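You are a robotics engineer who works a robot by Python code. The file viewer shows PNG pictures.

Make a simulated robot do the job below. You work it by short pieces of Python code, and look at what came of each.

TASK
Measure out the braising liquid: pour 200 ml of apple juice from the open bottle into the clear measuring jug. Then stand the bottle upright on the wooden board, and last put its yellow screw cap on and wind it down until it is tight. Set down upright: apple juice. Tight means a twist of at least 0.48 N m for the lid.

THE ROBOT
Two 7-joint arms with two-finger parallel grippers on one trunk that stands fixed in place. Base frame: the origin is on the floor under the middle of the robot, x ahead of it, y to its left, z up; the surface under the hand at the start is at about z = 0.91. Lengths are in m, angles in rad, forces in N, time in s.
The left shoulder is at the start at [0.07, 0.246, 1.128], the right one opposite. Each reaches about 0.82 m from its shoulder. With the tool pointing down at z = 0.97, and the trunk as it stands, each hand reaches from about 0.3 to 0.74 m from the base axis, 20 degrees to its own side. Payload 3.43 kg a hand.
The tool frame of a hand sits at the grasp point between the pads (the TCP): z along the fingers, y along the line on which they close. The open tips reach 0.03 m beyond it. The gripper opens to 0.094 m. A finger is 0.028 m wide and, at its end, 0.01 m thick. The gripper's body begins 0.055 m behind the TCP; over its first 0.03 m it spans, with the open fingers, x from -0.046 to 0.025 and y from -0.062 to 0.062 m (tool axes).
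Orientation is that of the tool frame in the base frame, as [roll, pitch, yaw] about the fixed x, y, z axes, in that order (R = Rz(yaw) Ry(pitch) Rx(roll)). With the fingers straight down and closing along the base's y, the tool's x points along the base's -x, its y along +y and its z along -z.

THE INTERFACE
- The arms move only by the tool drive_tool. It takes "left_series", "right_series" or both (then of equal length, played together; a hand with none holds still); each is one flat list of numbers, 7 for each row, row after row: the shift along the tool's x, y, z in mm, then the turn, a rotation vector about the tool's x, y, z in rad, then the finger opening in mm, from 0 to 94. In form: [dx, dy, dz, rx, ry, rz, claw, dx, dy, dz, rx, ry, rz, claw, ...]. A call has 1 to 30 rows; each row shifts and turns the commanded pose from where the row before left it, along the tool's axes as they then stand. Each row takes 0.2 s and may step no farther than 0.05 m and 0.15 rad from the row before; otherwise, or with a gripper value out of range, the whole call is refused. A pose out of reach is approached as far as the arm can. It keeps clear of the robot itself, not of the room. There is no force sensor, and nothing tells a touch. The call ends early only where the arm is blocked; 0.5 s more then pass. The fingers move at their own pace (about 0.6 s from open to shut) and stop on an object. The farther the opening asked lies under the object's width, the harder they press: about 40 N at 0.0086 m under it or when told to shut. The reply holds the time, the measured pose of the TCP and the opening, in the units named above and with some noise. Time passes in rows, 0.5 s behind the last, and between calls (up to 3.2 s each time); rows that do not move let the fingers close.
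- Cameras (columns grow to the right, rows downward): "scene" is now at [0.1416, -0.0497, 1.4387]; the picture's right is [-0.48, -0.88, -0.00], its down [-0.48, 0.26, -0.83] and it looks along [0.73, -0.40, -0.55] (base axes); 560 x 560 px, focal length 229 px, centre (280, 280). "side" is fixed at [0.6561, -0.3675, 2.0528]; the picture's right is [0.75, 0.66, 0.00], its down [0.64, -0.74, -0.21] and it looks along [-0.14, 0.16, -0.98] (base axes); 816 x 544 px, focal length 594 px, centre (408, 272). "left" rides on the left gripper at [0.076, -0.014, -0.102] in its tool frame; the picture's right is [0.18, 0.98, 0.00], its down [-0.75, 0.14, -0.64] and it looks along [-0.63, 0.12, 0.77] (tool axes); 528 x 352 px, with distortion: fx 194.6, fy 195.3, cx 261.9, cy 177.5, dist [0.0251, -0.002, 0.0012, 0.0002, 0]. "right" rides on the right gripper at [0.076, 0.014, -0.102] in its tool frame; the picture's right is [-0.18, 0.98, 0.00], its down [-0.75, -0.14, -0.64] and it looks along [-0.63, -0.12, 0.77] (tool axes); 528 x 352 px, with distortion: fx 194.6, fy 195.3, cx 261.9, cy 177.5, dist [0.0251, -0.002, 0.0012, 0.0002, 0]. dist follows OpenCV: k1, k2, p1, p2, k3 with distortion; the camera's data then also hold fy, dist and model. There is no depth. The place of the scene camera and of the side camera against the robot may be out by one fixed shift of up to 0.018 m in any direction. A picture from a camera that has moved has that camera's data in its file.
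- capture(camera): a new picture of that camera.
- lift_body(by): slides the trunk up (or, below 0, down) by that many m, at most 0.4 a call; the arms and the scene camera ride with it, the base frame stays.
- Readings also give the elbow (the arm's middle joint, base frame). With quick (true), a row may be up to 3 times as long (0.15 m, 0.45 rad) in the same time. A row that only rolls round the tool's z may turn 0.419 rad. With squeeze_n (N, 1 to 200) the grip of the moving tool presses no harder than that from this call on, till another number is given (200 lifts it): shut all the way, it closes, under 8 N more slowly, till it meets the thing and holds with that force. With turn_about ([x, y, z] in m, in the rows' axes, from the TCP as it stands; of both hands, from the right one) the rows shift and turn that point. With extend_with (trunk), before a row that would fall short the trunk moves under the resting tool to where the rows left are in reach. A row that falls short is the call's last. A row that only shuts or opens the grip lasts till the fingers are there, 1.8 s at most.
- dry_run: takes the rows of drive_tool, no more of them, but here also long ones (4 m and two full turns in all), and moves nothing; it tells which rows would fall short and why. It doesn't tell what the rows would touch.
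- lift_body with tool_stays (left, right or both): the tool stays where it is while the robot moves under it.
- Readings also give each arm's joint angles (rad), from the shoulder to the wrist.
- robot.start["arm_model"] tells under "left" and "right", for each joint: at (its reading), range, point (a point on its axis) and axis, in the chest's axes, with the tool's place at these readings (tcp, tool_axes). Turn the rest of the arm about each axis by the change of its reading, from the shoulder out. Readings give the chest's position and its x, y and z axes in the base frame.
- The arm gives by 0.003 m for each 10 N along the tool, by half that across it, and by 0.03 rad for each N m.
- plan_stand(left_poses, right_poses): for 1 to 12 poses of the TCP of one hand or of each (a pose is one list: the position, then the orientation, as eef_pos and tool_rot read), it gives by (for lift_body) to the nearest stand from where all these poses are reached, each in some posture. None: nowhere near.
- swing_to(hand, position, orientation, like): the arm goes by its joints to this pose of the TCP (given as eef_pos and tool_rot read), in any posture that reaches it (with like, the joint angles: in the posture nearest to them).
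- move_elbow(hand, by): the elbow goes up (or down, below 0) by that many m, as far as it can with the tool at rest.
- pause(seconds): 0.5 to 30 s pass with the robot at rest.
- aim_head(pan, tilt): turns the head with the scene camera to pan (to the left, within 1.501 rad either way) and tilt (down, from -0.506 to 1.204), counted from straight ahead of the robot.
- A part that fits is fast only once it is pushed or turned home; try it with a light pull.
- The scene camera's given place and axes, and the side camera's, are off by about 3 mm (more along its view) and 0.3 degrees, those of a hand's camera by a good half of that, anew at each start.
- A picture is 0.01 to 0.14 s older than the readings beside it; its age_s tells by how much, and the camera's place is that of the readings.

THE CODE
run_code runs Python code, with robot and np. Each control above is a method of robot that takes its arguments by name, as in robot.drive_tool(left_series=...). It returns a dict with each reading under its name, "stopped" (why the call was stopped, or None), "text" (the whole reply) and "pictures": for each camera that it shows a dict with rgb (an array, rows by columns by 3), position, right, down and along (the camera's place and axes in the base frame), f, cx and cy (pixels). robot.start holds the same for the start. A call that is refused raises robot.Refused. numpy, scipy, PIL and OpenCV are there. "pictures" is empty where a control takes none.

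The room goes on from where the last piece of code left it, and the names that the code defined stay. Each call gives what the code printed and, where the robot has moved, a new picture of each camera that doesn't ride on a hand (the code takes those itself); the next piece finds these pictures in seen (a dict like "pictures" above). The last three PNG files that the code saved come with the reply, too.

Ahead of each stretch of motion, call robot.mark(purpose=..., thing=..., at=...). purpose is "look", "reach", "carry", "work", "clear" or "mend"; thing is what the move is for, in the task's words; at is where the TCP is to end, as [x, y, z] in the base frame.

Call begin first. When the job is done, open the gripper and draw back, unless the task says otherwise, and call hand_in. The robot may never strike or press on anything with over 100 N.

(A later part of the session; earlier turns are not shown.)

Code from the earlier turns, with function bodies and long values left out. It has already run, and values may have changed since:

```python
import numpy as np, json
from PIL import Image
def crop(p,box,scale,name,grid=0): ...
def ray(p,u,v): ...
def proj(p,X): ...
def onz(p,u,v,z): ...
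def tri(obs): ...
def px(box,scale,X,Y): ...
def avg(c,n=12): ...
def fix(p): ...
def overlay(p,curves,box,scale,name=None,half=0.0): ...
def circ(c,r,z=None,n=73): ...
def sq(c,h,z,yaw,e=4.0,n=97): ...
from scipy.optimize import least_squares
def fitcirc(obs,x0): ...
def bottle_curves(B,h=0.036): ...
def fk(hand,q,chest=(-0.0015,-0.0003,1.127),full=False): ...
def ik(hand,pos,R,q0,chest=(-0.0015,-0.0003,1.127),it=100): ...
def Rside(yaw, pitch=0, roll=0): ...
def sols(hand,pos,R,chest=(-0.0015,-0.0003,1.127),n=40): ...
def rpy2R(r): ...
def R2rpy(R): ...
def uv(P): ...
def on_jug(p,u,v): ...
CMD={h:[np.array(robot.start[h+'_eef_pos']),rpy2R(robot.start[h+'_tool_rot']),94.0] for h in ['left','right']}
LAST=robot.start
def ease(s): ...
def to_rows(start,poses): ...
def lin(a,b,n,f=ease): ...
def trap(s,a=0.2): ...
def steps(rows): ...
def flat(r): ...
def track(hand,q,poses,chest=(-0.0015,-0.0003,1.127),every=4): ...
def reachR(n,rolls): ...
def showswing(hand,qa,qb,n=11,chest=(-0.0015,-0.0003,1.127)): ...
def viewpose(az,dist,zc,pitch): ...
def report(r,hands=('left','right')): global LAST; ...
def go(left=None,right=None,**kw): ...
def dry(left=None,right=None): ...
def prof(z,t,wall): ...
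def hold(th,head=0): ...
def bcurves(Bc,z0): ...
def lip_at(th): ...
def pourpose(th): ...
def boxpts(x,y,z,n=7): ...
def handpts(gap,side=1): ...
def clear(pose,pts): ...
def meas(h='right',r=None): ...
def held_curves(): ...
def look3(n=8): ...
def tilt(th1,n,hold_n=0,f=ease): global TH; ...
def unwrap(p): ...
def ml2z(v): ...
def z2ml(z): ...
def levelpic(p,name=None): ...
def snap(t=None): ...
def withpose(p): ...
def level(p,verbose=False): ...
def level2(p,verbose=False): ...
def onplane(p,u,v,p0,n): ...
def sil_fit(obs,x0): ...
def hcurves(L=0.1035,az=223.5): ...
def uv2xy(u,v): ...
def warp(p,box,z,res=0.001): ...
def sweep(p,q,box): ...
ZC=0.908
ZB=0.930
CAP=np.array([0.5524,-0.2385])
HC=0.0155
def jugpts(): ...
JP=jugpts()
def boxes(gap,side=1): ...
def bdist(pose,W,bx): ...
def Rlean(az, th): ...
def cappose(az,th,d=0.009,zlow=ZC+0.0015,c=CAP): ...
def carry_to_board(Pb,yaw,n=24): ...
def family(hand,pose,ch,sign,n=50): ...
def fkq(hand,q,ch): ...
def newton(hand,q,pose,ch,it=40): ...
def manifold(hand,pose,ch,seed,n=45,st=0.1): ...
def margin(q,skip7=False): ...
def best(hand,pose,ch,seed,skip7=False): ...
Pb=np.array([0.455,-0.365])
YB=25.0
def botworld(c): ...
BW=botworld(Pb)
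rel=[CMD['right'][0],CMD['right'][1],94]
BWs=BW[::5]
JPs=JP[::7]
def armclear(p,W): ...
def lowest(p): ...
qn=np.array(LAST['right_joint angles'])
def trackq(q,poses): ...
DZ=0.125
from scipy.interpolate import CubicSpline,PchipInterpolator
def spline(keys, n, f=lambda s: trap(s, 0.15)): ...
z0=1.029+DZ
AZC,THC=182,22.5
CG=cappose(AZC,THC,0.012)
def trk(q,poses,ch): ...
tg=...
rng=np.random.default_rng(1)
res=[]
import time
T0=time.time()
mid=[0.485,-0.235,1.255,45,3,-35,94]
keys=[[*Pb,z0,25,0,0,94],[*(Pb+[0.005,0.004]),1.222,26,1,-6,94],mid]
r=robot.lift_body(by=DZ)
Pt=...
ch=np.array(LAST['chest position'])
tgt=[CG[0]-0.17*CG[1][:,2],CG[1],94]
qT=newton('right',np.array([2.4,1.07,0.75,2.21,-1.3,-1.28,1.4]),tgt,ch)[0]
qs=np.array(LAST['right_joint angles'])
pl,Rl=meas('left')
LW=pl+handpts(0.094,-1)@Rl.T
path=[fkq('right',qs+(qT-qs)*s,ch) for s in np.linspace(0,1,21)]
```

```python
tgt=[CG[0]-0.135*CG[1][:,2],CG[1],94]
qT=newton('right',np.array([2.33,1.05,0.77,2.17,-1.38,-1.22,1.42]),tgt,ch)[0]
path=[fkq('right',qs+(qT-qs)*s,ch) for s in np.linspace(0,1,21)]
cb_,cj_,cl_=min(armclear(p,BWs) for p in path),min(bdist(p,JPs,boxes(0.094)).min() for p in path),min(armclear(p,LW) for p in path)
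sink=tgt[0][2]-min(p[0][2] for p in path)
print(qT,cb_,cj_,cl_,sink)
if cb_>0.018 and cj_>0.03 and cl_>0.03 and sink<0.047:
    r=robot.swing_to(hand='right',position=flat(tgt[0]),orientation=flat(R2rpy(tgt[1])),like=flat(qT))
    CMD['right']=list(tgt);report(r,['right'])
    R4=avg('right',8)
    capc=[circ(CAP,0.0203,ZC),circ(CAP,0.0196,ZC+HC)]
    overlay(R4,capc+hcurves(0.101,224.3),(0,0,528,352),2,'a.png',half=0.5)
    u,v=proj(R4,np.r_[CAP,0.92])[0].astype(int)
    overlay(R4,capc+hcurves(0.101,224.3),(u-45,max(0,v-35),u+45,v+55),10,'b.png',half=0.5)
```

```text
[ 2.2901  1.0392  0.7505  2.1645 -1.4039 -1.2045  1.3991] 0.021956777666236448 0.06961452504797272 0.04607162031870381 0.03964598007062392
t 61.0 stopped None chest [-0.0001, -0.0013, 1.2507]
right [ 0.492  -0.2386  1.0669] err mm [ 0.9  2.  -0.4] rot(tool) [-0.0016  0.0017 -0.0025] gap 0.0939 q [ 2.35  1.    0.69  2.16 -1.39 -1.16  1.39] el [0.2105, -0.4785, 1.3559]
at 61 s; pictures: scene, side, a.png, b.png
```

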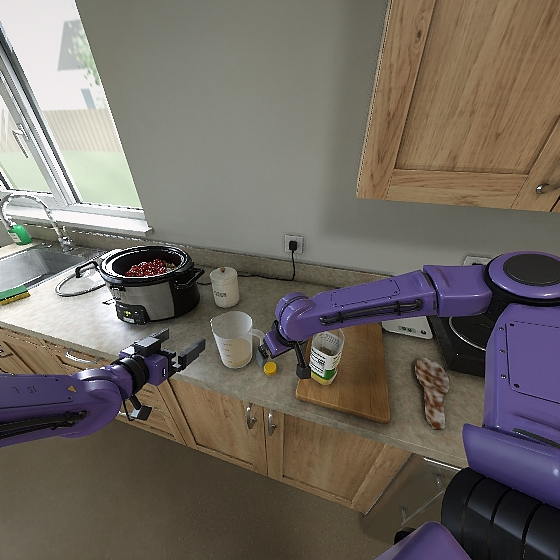

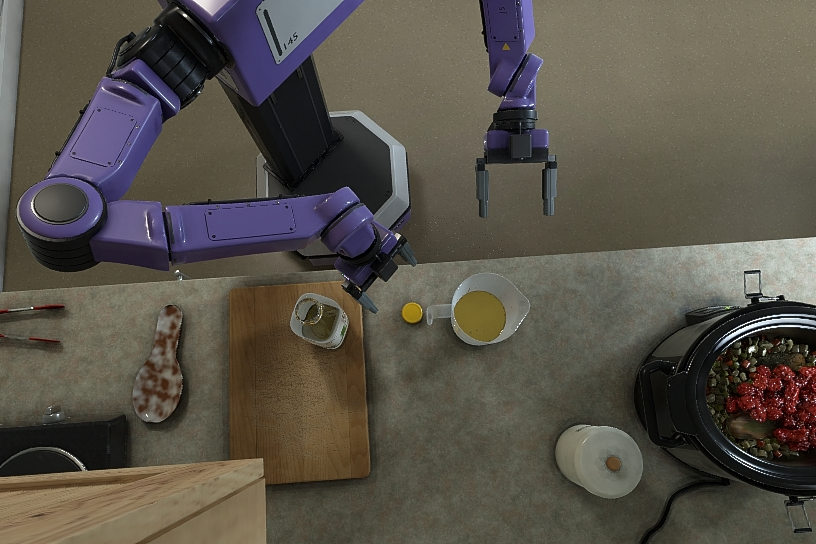

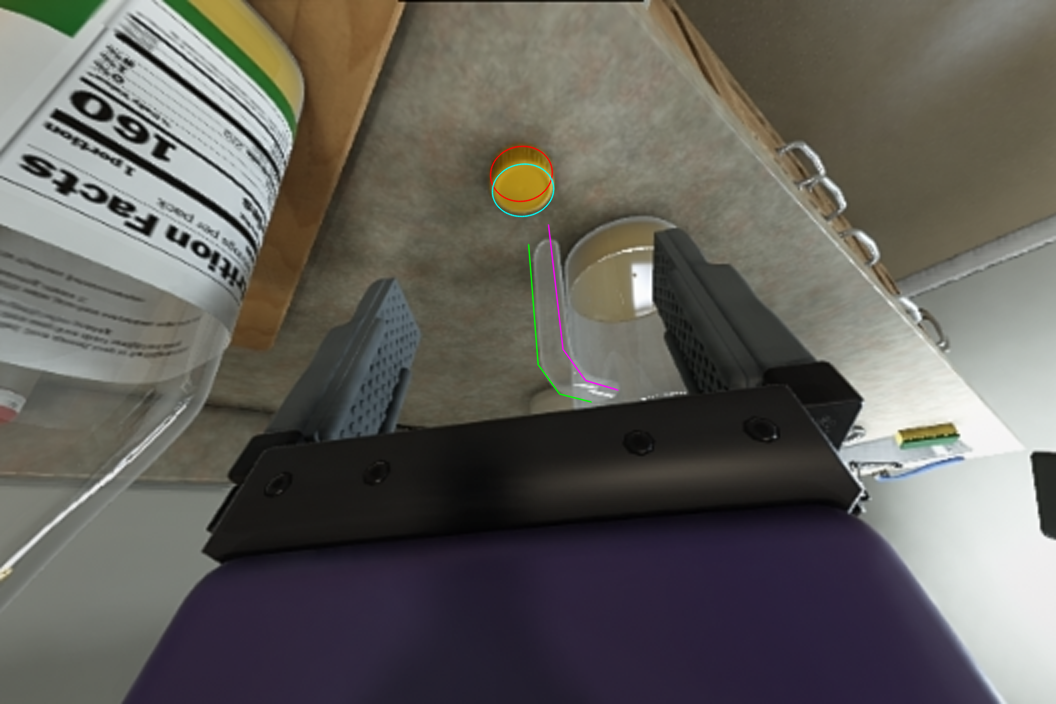

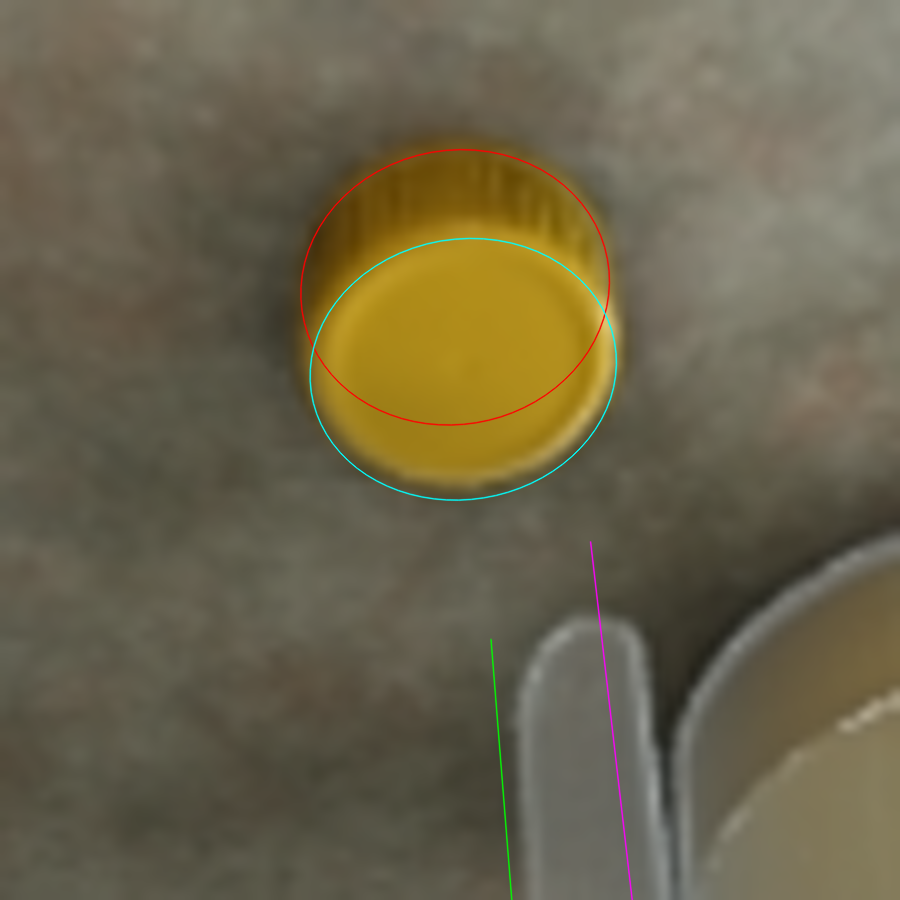

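```python
CG=cappose(AZC,THC,0.012,ZC+0.002,CAP+[-0.0007,0]);CG[2]=60
P=lin(CMD['right'],CG,8)
if dry(right=P):
    r=go(right=P)
    R5=avg('right',8);p_,R_=meas()
    tips=[np.array([p_+R_@[x,sy*LAST['right_finger_gap']/2,z] for x,z in ((0.014,0),(0.014,0.03),(-0.014,0.03),(-0.014,0))]) for sy in (-1,1)]
    overlay(R5,capc+tips,(190,90,350,220),7,'a.png',half=0.5)
    overlay(fix(avg('scene',6)),capc+tips,(235,310,315,390),11,'b.png')
```

```text
right 8 (np.float64(24.7), np.float64(0.0))
every row is in reach
t 63.2 stopped None chest [-0.0002, -0.0012, 1.2505]
right [ 0.5408 -0.2384  0.9433] err mm [-1.3  0.4  0.2] rot(tool) [ 0.001   0.0067 -0.0016] gap 0.0605 q [ 1.98  0.78  0.68  1.87 -1.67 -0.85  1.41] el [0.2842, -0.4378, 1.3158]
at 63 s; pictures: scene, side, a.png, b.png
```

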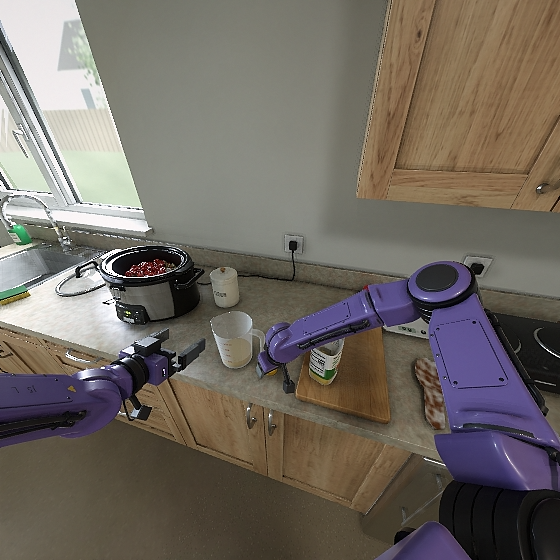

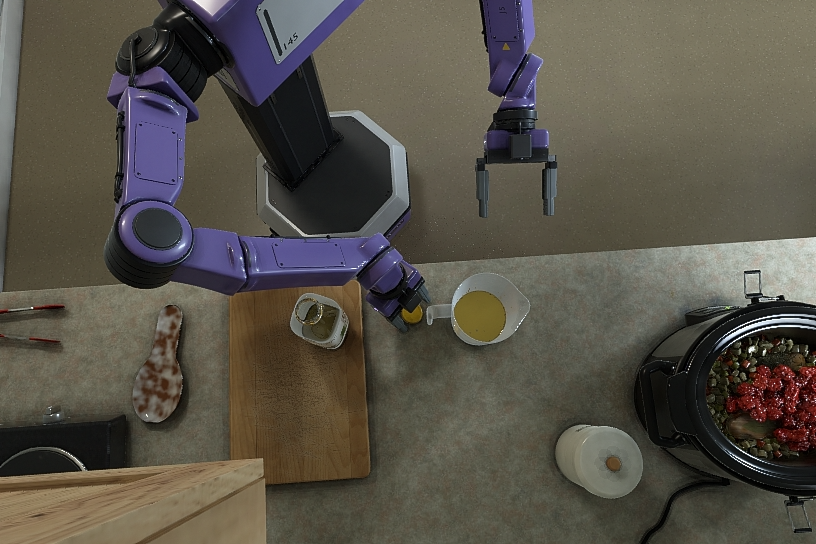

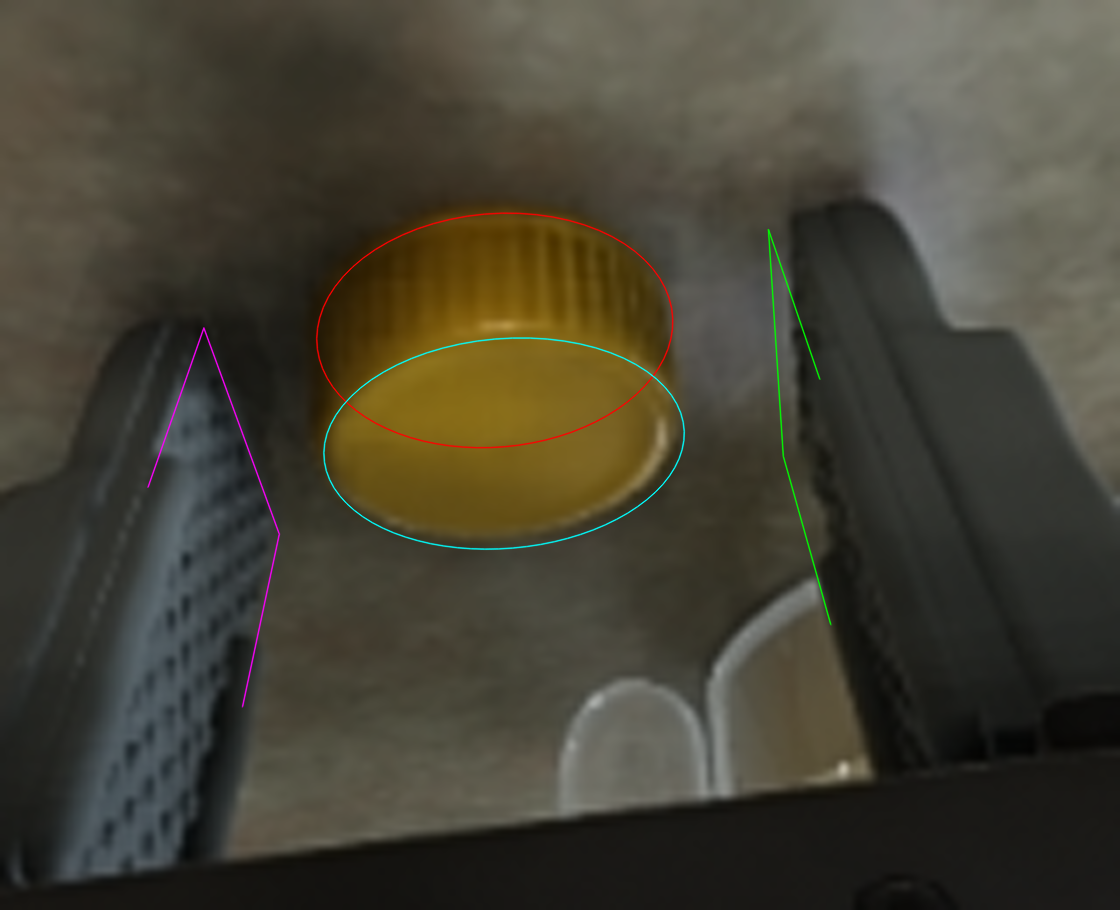

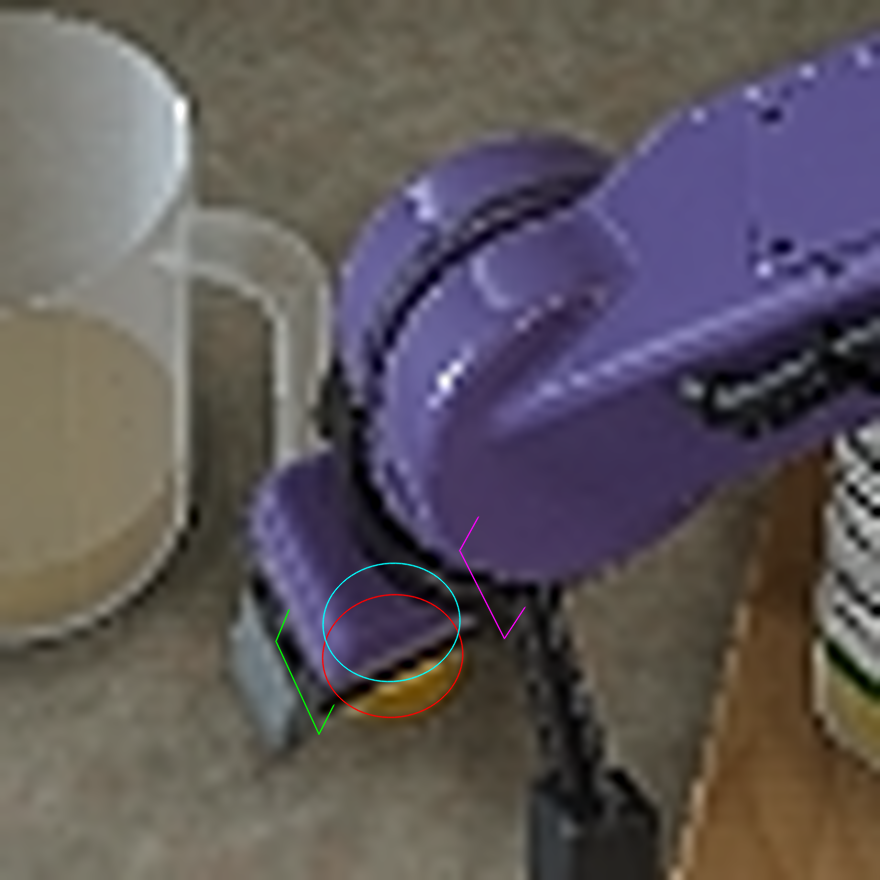

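```python
r=go(right=[[CG[0],CG[1],0]],squeeze_n=35)
R6=avg('right',10);p_,R_=meas()
overlay(R6,capc,(190,90,350,220),7,'a.png',half=0.5)
CIT=CG[1].T@(np.r_[CAP+[-0.0007,0],ZC]-CG[0]);print('cap bottom centre in tool',CIT)
ZM=ZB+0.2335
def leanpose(c,az,g=0):
    R=Rlean(az,THC);return [np.array(c)-R@CIT,R,g]
def carry_cap(az1,hover,n=34):
    c0=np.r_[CAP+[-0.0007,0],ZC];up=-CG[1][:,2]
    K=np.array([[*c0,AZC],[*(c0+0.09*up),AZC],[*(c0+0.19*up),AZC+4],[0.475,-0.255,1.185,AZC+25],[0.46,-0.32,1.212,AZC+0.5*(az1-AZC)],[*hover,az1]])
    d=[max(np.linalg.norm(K[i+1,:3]-K[i,:3])/0.042,np.radians(K[i+1,3]-K[i,3])/0.15) for i in range(len(K)-1)]
    t=np.r_[0,np.cumsum(d)];S=PchipInterpolator(t/t[-1],K)
    return [leanpose(v[:3],v[3]) for v in [S(trap(s,0.07)) for s in np.arange(1,n+1)/n]]
ch=np.array(LAST['chest position'])
for az1 in (330,400):
    P=carry_cap(az1,np.r_[Pb,ZM+0.02],30)
    print(az1,steps(to_rows(CMD['right'],P)),'bottle',min(bdist(p,BW,boxes(0.04)).min() for p in P).round(3),'jug',min(bdist(p,JP,boxes(0.04)).min() for p in P).round(3))
    cone=[leanpose(np.r_[Pb,ZM-0.01],a) for a in np.linspace(az1,az1-150,7)]
    back=[[np.r_[Pb,ZM+0.018],Rlean(a,t_),0] for a,t_ in zip(np.linspace(az1-150,410,5)[1:],(12,0,0,0))]
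    track('right',LAST['right_joint angles'],P+cone+back,ch,3)
    dry(right=P[1::2]+cone+back)
```

```text
t 64.6 stopped None chest [-0.0002, -0.0012, 1.2505]
right [ 0.541  -0.2389  0.943 ] err mm [-1.1 -0.1 -0.1] rot(tool) [-0.0012  0.0067 -0.0016] gap 0.0395 q [ 1.98  0.78  0.68  1.87 -1.67 -0.84  1.41] el [0.2789, -0.4386, 1.3174]
cap bottom centre in tool [0.0045 0.     0.0361]
330 (np.float64(38.5), np.float64(0.135)) bottle 0.02 jug 0.014
0 [ 2.    0.79  0.68  1.89 -1.66 -0.86  1.41] 0.0001 [ 0.28 -0.44  1.32]
3 [ 2.25  0.93  0.66  2.09 -1.49 -1.04  1.4 ] 0.0 [ 0.23 -0.47  1.35]
6 [ 2.53  1.08  0.68  2.23 -1.21 -1.27  1.29] 0.0 [ 0.18 -0.49  1.36]
9 [ 2.68  1.18  0.8   2.1  -0.81 -1.51  0.79] 0.0 [ 0.15 -0.51  1.36]
12 [ 2.65  1.26  0.86  2.   -0.63 -1.64  0.36] 0.0 [ 0.14 -0.52  1.34]
15 [ 2.62  1.3   0.89  1.87 -0.44 -1.81 -0.02] 0.0 [ 0.14 -0.52  1.33]
18 [ 2.56  1.26  0.91  1.74 -0.27 -1.97 -0.36] 0.0 [ 0.15 -0.52  1.33]
21 [ 2.48  1.19  0.93  1.62 -0.12 -2.14 -0.66] 0.0 [ 0.16 -0.51  1.34]
24 [ 2.41  1.12  0.95  1.52 -0.01 -2.32 -0.92] 0.0 [ 0.18 -0.5   1.35]
27 [ 2.33  1.07  0.97  1.47  0.05 -2.46 -1.16] 0.0 [ 0.2  -0.49  1.35]
30 [ 2.22  1.09  1.03  1.51 -0.06 -2.41 -1.29] 0.0 [ 0.2  -0.49  1.33]
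33 [ 2.45  1.45  0.95  1.83 -0.49 -1.9  -0.3 ] 0.0 [ 0.12 -0.53  1.28]
36 [ 2.52  1.55  0.98  2.18 -0.99 -1.86  1.21] 0.0 [ 0.1  -0.54  1.27]
39 [ 2.23  1.28  1.17  1.87 -0.58 -2.17 -1.69] 0.0 [ 0.16 -0.52  1.31]
40 [ 2.11  1.3   1.31  1.87 -0.57 -2.22 -2.65] 0.0 [ 0.17 -0.52  1.3 ]
right 26 (np.float64(67.4), np.float64(1.023))
every row is in reach
400 (np.float64(52.4), np.float64(0.18)) bottle 0.02 jug 0.015
0 [ 2.01  0.79  0.68  1.89 -1.66 -0.86  1.41] 0.0 [ 0.28 -0.44  1.32]
3 [ 2.37  0.99  0.66  2.17 -1.4  -1.13  1.38] 0.0 [ 0.21 -0.48  1.36]
6 [ 2.67  1.15  0.77  2.14 -0.88 -1.46  0.91] 0.0 [ 0.15 -0.5   1.36]
9 [ 2.64  1.25  0.86  2.   -0.62 -1.62  0.31] 0.0 [ 0.14 -0.51  1.34]
12 [ 2.56  1.24  0.91  1.83 -0.37 -1.81 -0.2 ] 0.0 [ 0.15 -0.51  1.34]
15 [ 2.47  1.16  0.95  1.65 -0.14 -2.06 -0.62] 0.0 [ 0.17 -0.5   1.35]
18 [ 2.38  1.05  0.98  1.51  0.04 -2.33 -0.95] 0.0 [ 0.2  -0.49  1.36]
21 [ 2.32  0.97  1.    1.44  0.16 -2.59 -1.23] 0.0 [ 0.22 -0.47  1.36]
24 [ 2.27  0.94  1.05  1.46  0.21 -2.8  -1.49] 0.0 [ 0.23 -0.47  1.36]
27 [ 2.23  0.96  1.11  1.57  0.09 -2.86 -1.85] 0.0001 [ 0.23 -0.47  1.36]
30 [ 2.07  1.02  1.25  1.66 -0.09 -2.82 -1.98] 0.0 [ 0.23 -0.48  1.33]
33 [ 2.25  1.1   0.99  1.52 -0.07 -2.36 -1.25] 0.0 [ 0.2  -0.49  1.33]
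36 [ 2.5   1.48  0.92  1.86 -0.53 -1.87 -0.22] 0.0 [ 0.11 -0.53  1.28]
39 [ 2.26  1.28  1.13  1.87 -0.58 -2.15 -2.  ] 0.0 [ 0.16 -0.52  1.31]
40 [ 2.18  1.29  1.23  1.87 -0.57 -2.19 -2.67] 0.0 [ 0.16 -0.52  1.3 ]
right 26 (np.float64(91.1), np.float64(0.728))
every row is in reach
at 65 s; pictures: scene, side, a.png
```

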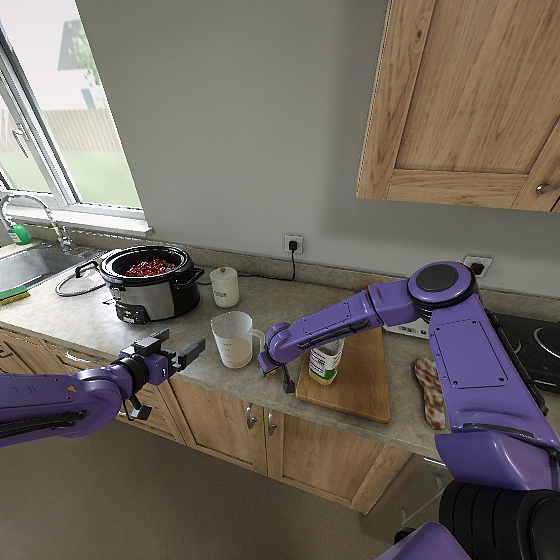

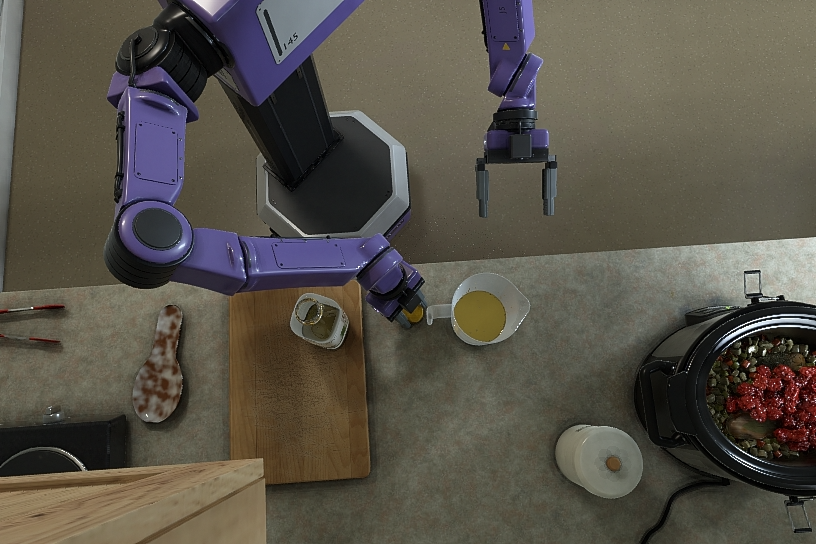

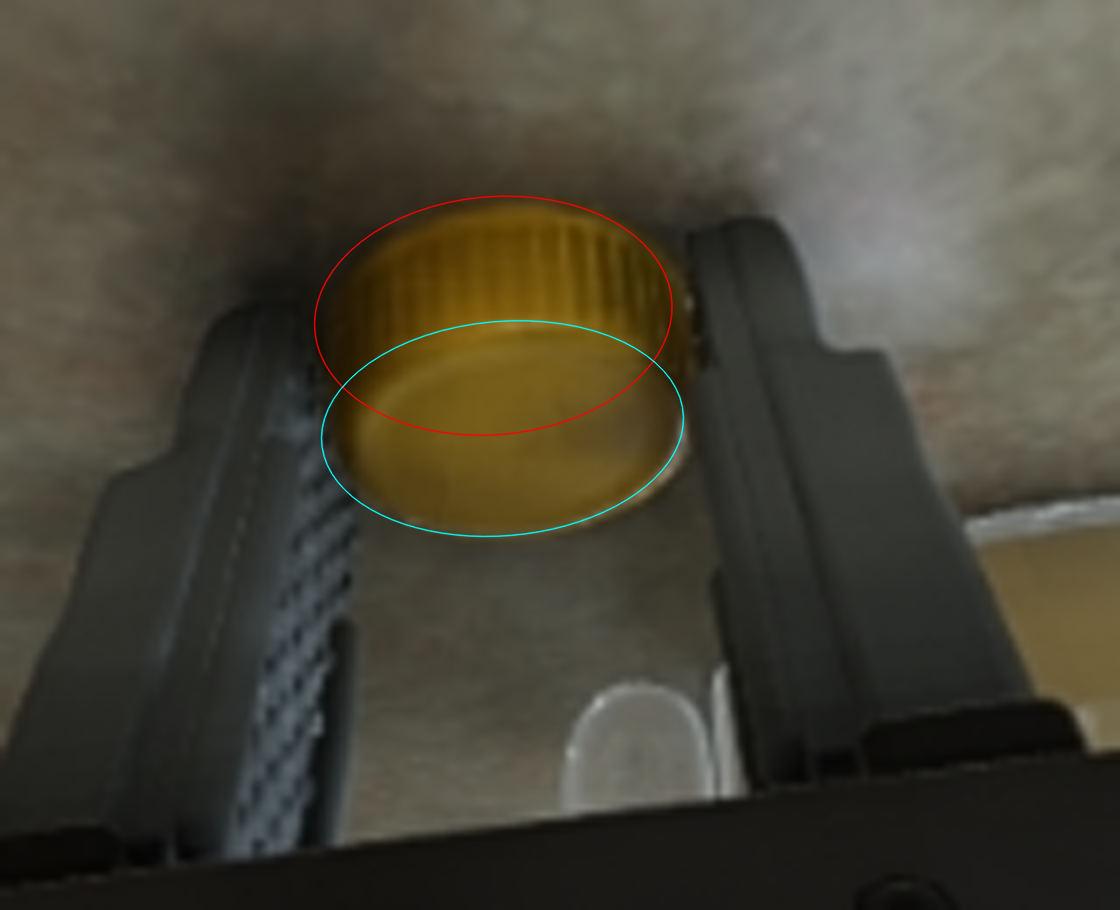

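```python
AZ1=330
P=carry_cap(AZ1,np.r_[Pb,ZM+0.025],28)
if dry(right=P):
    robot.mark(purpose='carry',thing='yellow screw cap to the bottle neck',at=flat(P[-1][0]))
    r=go(right=P)
    R7=avg('right',10)
    def capcurves():
        p_,R_=meas();c=p_+R_@CIT;return [circ(c,0.0203),circ(c,0.0196,c[2]+HC)]
    def neckcurves(c): return [circ(c,0.0175,ZM),circ(c,0.0215,ZM-0.0155),sq(c,0.0368,ZB+0.138,np.radians(YB))]
    overlay(R7,capcurves()+neckcurves(Pb),(170,30,370,210),6,'a.png',half=0.5)
    overlay(fix(avg('scene',6)),capcurves()+neckcurves(Pb),(290,280,370,390),9,'b.png')
```

```text
right 28 (np.float64(42.2), np.float64(0.148))
every row is in reach
t 70.7 stopped None chest [-0.0007, 0.0004, 1.2532]
right [ 0.4635 -0.3702  1.2233] err mm [ 0.2 -0.4 -0.3] rot(tool) [ 0.0007 -0.0003  0.0031] gap 0.0395 q [ 2.31  1.05  0.98  1.46  0.06 -2.51 -1.23] el [0.2023, -0.4834, 1.3535]
at 71 s; pictures: scene, side, a.png, b.png
```

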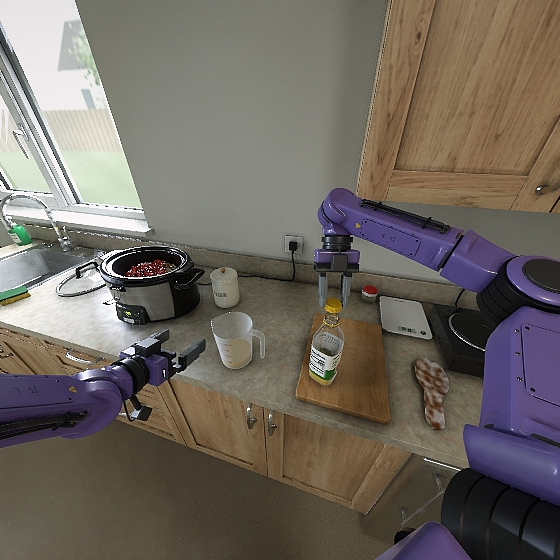

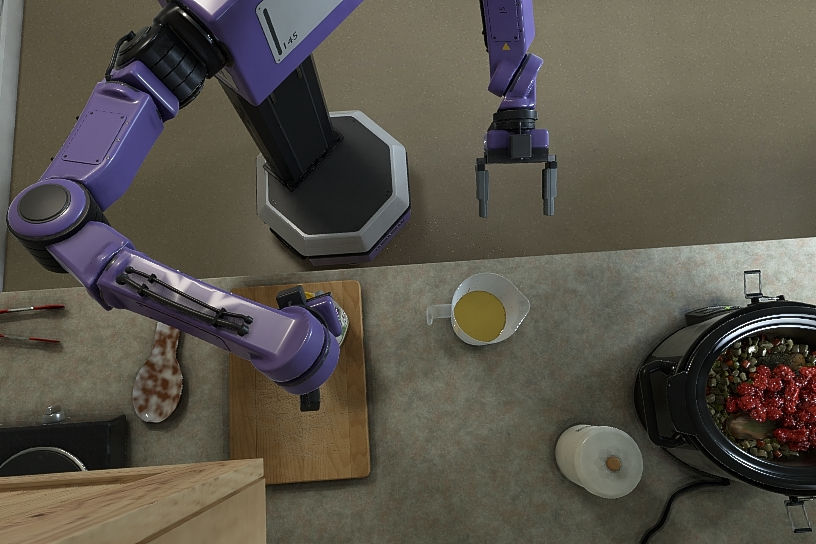

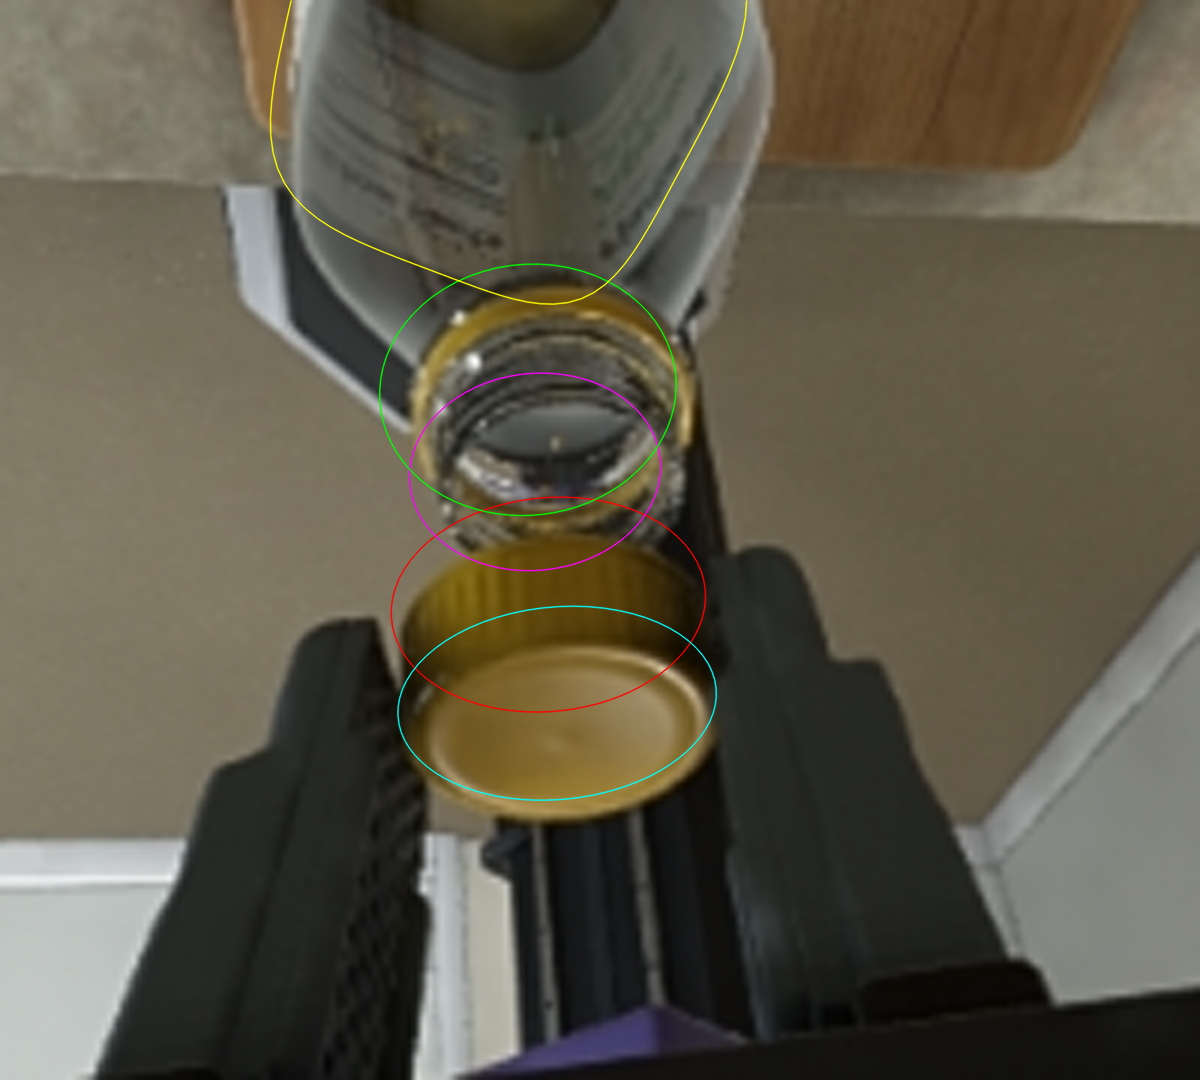

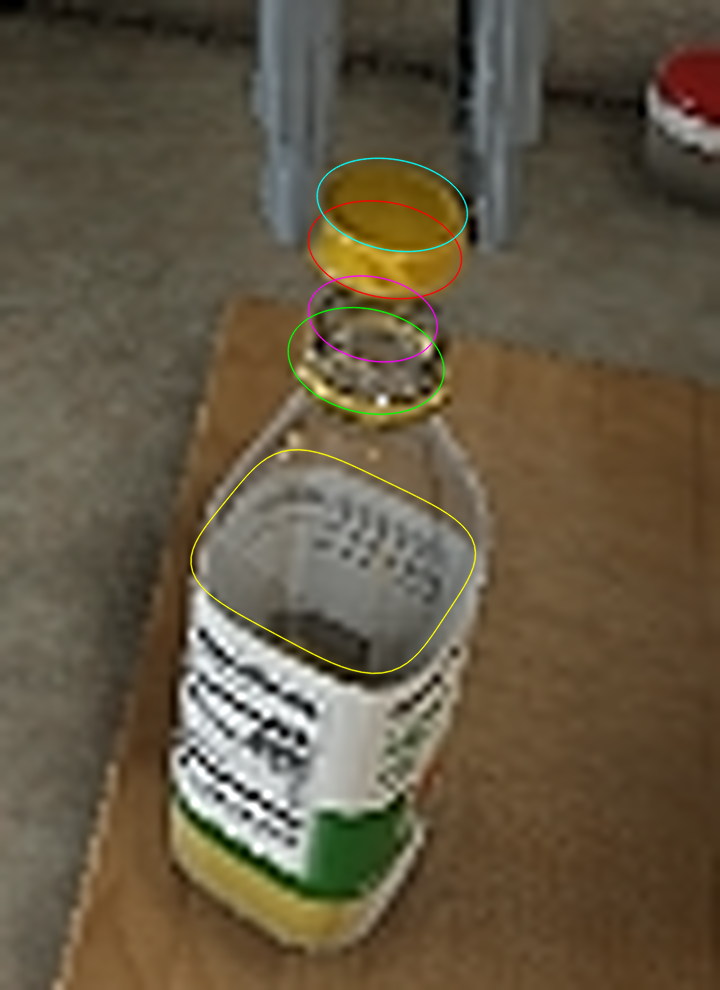

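```python
from scipy.spatial import ConvexHull
ring7=[np.array(px((170,30),6,*q))-0.5 for q in [(411,410),(420,362),(450,322),(500,294),(555,285),(610,294),(660,325),(687,365),(694,405),(686,445),(418,455)]]
def fitring(p,pts,z0,z1,r=None,x0=None):
    def f(x):
        rr=x[2] if r is None else r
        cc=np.vstack([proj(p,circ(x[:2],rr,z0,181)),proj(p,circ(x[:2],rr,z1,181))]);eq=ConvexHull(cc).equations
        return [np.max(eq[:,:2]@q+eq[:,2]) for q in pts]
    s=least_squares(f,[*Pb,0.021] if r is None else [*Pb],diff_step=1e-4);return s.x,np.round(s.fun,1)
print(*fitring(R7,ring7,ZM-0.0165,ZM-0.013))
sc7=fix(avg('scene',8))
crop(sc7,(315,290,355,335),20,'a.png',5)
def lpose(c,back,z=1.058,pit=4,g=94):
    R=Rside(YB-90,pit,180);return [np.r_[c,z]-back*R[:,2],R,g]
Pb2=Pb+[-0.003,-0.001]
LP=lpose(Pb2,0.15);LG=lpose(Pb2,0.005)
P=lin(CMD['left'],LP,11,trap);P2=lin(LP,LG,8)
print('jug clear',min(bdist(p,JP,boxes(0.094,-1)).min() for p in P+P2))
track('left',LAST['left_joint angles'],P+P2,np.array(LAST['chest position']),3)
dry(left=P+P2)
```

```text
[ 0.4507 -0.3658  0.0206] [-0.   0.2  0.3  0.  -0.2 -0.3 -0.2  0.3  0.2 -0.1 -0.3]
jug clear 0.06570711658091843
0 [ 2.49 -0.14  0.31  1.93 -0.91  0.85  0.08] 0.0 [0.26 0.2  1.46]
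3 [ 2.46 -0.27  0.42  1.99 -0.8   1.05 -0.12] 0.0 [0.26 0.16 1.45]
6 [ 2.38 -0.4   0.56  1.96 -0.73  1.23 -0.32] 0.0001 [0.27 0.12 1.42]
9 [ 2.14 -0.4   0.7   1.86 -0.76  1.28 -0.61] 0.0001 [0.3  0.12 1.37]
12 [ 2.05 -0.4   0.74  1.76 -0.74  1.19 -0.65] 0.0001 [0.31 0.12 1.35]
15 [ 1.77 -0.4   0.86  1.4  -0.72  0.88 -0.73] 0.0001 [0.33 0.11 1.28]
18 [ 1.48 -0.4   1.06  1.12 -0.78  0.62 -0.87] 0.0001 [0.32 0.11 1.22]
left 19 (np.float64(33.2), np.float64(0.048))
every row is in reach
at 71 s; pictures: scene, side, a.png
```

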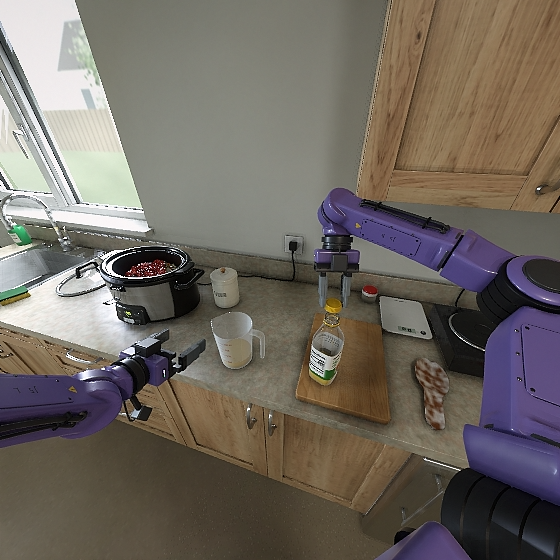

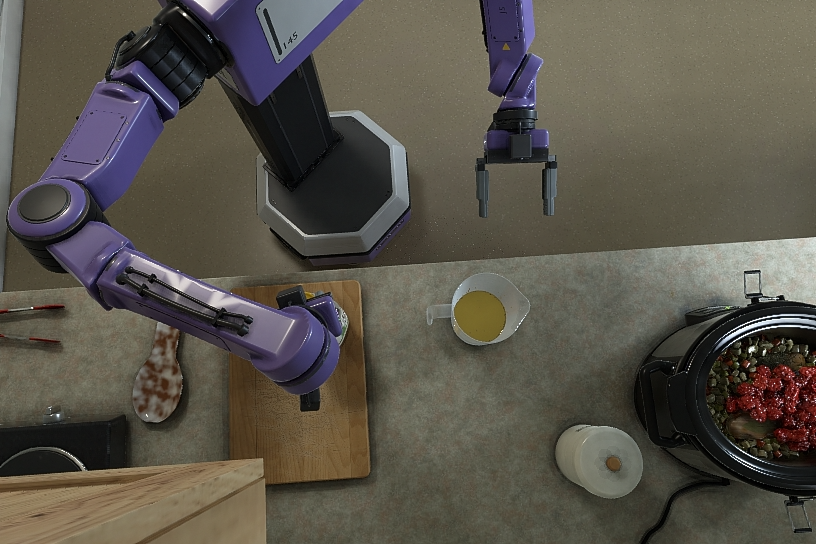

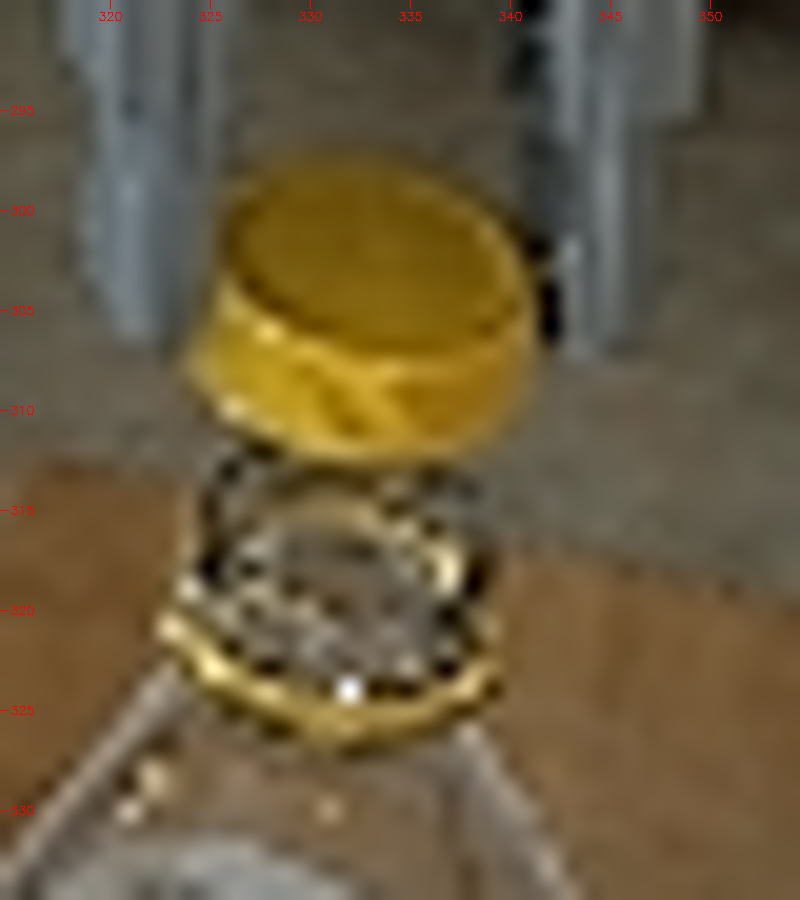

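```python
robot.mark(purpose='reach',thing='apple juice bottle, to hold it while the cap is wound on',at=flat(LG[0]))
r=go(left=P)
L8=avg('left',10);R8=avg('right',10);sc8=fix(avg('scene',8))
c=overlay(L8,capcurves()+neckcurves(Pb2)+[sq(Pb2,0.0368,ZB+0.004,np.radians(YB))],(160,0,360,230),4,half=0.5)
Image.fromarray(c[::-1,::-1]).save('a.png')
u,v=proj(L8,np.r_[Pb2,ZM+0.01])[0].astype(int);print(u,v)
crop(L8,(u-35,v-40,u+35,v+35),12,'b.png',10);bx8=(u-35,v-40)
report(r,['right'])
```

```text
t 73.4 stopped None chest [0.0018, -0.0009, 1.2533]
left [ 0.389  -0.2299  1.0683] err mm [ 0.2  0.5 -0.2] rot(tool) [-0.0013 -0.001  -0.0007] gap 0.0938 q [ 1.92 -0.2   0.83  1.86 -0.81  1.16 -0.85] el [0.3383, 0.1673, 1.3311]
247 171
t 73.4 stopped None chest [0.0018, -0.0009, 1.2533]
right [ 0.4634 -0.3704  1.2232] err mm [ 0.1 -0.6 -0.4] rot(tool) [-0.0001 -0.0003  0.0013] gap 0.0395 q [ 2.31  1.05  0.98  1.46  0.07 -2.51 -1.22] el [0.201, -0.4857, 1.3532]
at 73 s; pictures: scene, side, a.png, b.png
```

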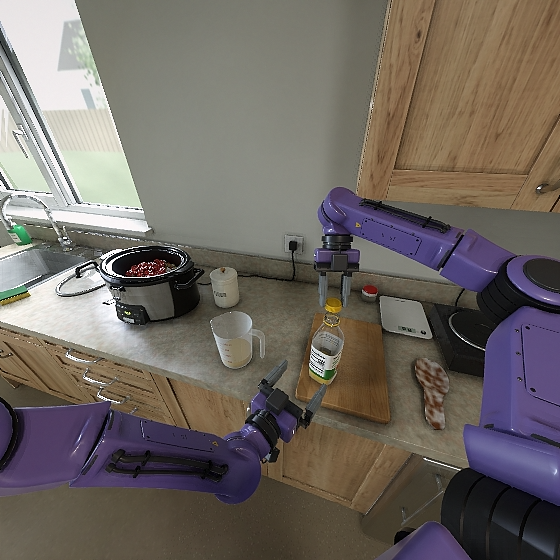

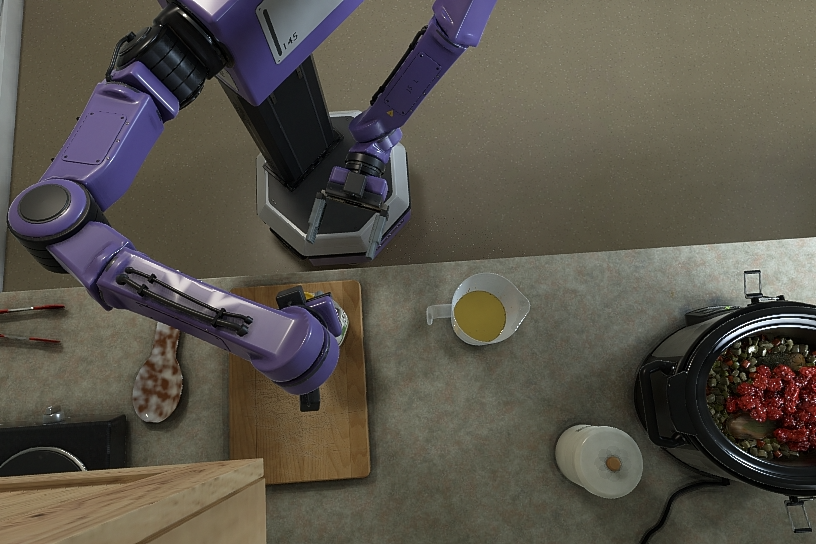

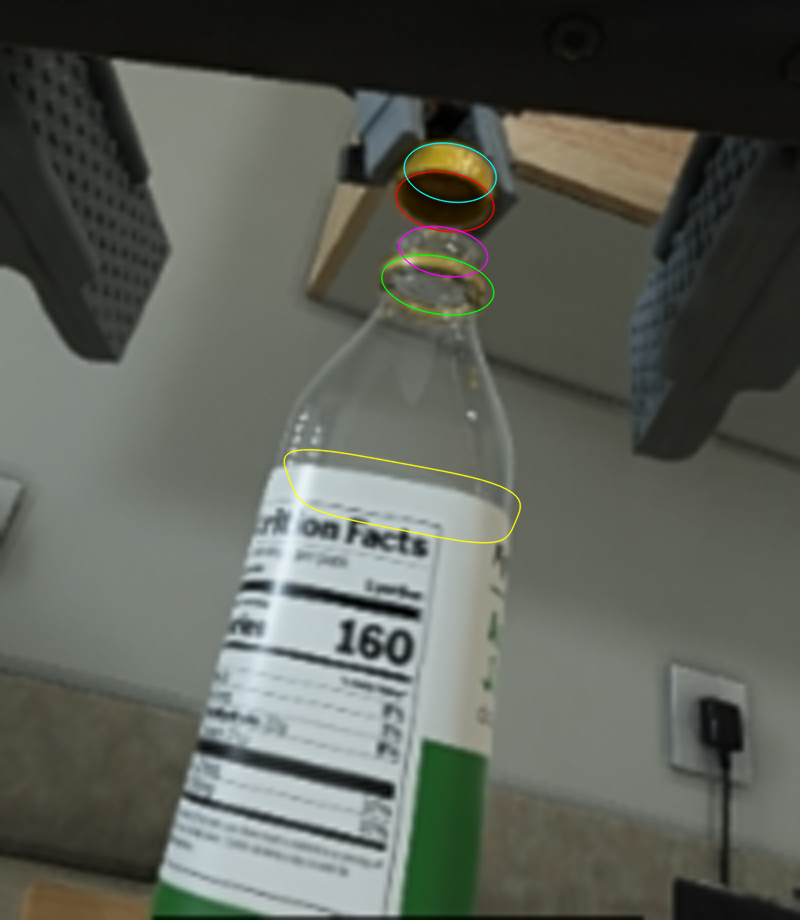

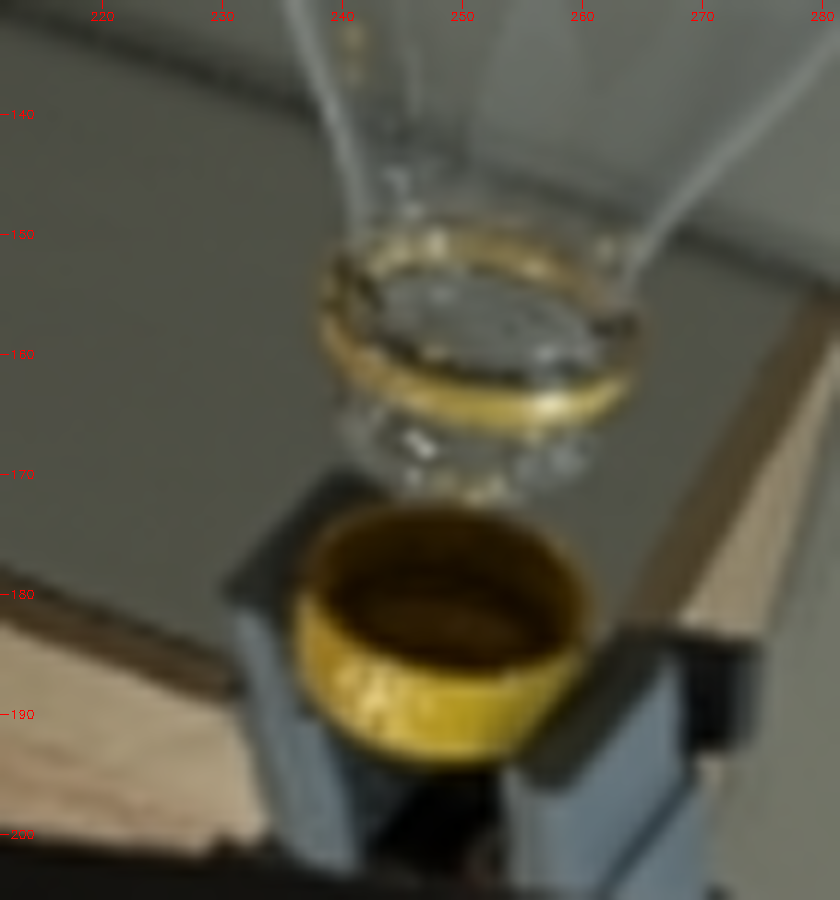

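```python
ring8=[np.array(px(bx8,12,*q))-0.5 for q in [(316,305),(335,258),(390,232),(450,224),(530,238),(600,275),(643,335),(630,390),(580,425),(510,430),(430,417),(350,378)]]
print('ring by left cam',*fitring(L8,ring8,ZM-0.0165,ZM-0.013,0.0206))
Pb2=np.array([0.4535,-0.3655])
LG=lpose(Pb2,0.005)
P2=lin(CMD['left'],LG,8)+[LG,[LG[0],LG[1],0]]
if dry(left=P2[:-1]):
    r=go(left=P2,squeeze_n=35);report(r,['right'])
    R9=avg('right',10);sc9=fix(avg('scene',10))
    a=crop(R8,(220,60,310,180),6,'a.png');b=crop(R9,(220,60,310,180),6,'a.png');Image.fromarray(np.hstack([a,b])).save('a.png')
    a=crop(sc8,(315,290,355,335),14,'b.png');b=crop(sc9,(315,290,355,335),14,'b.png');Image.fromarray(np.hstack([a,b])).save('b.png')
```

```text
ring by left cam [ 0.4551 -0.3673] [0.3 0.3 0.4 0.7 0.6 0.3 0.2 0.3 0.6 0.3 0.3 0.3]
left 9 (np.float64(26.7), np.float64(0.0))
every row is in reach
t 76.2 stopped None chest [-0.0005, -0.0012, 1.2509]
left [ 0.4514 -0.3597  1.057 ] err mm [ 0.   1.3 -1.3] rot(tool) [ 0.0018  0.001  -0.0009] gap 0.0768 q [ 1.42 -0.36  1.14  1.14 -0.78  0.58 -0.96] el [0.3267, 0.1198, 1.1992]
t 76.2 stopped None chest [-0.0005, -0.0012, 1.2509]
right [ 0.4633 -0.3702  1.2233] err mm [-0.  -0.4 -0.3] rot(tool) [-0.0001 -0.0003  0.0013] gap 0.0395 q [ 2.31  1.05  0.99  1.46  0.08 -2.52 -1.22] el [0.2015, -0.4857, 1.3501]
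at 76 s; pictures: scene, side, a.png, b.png
```

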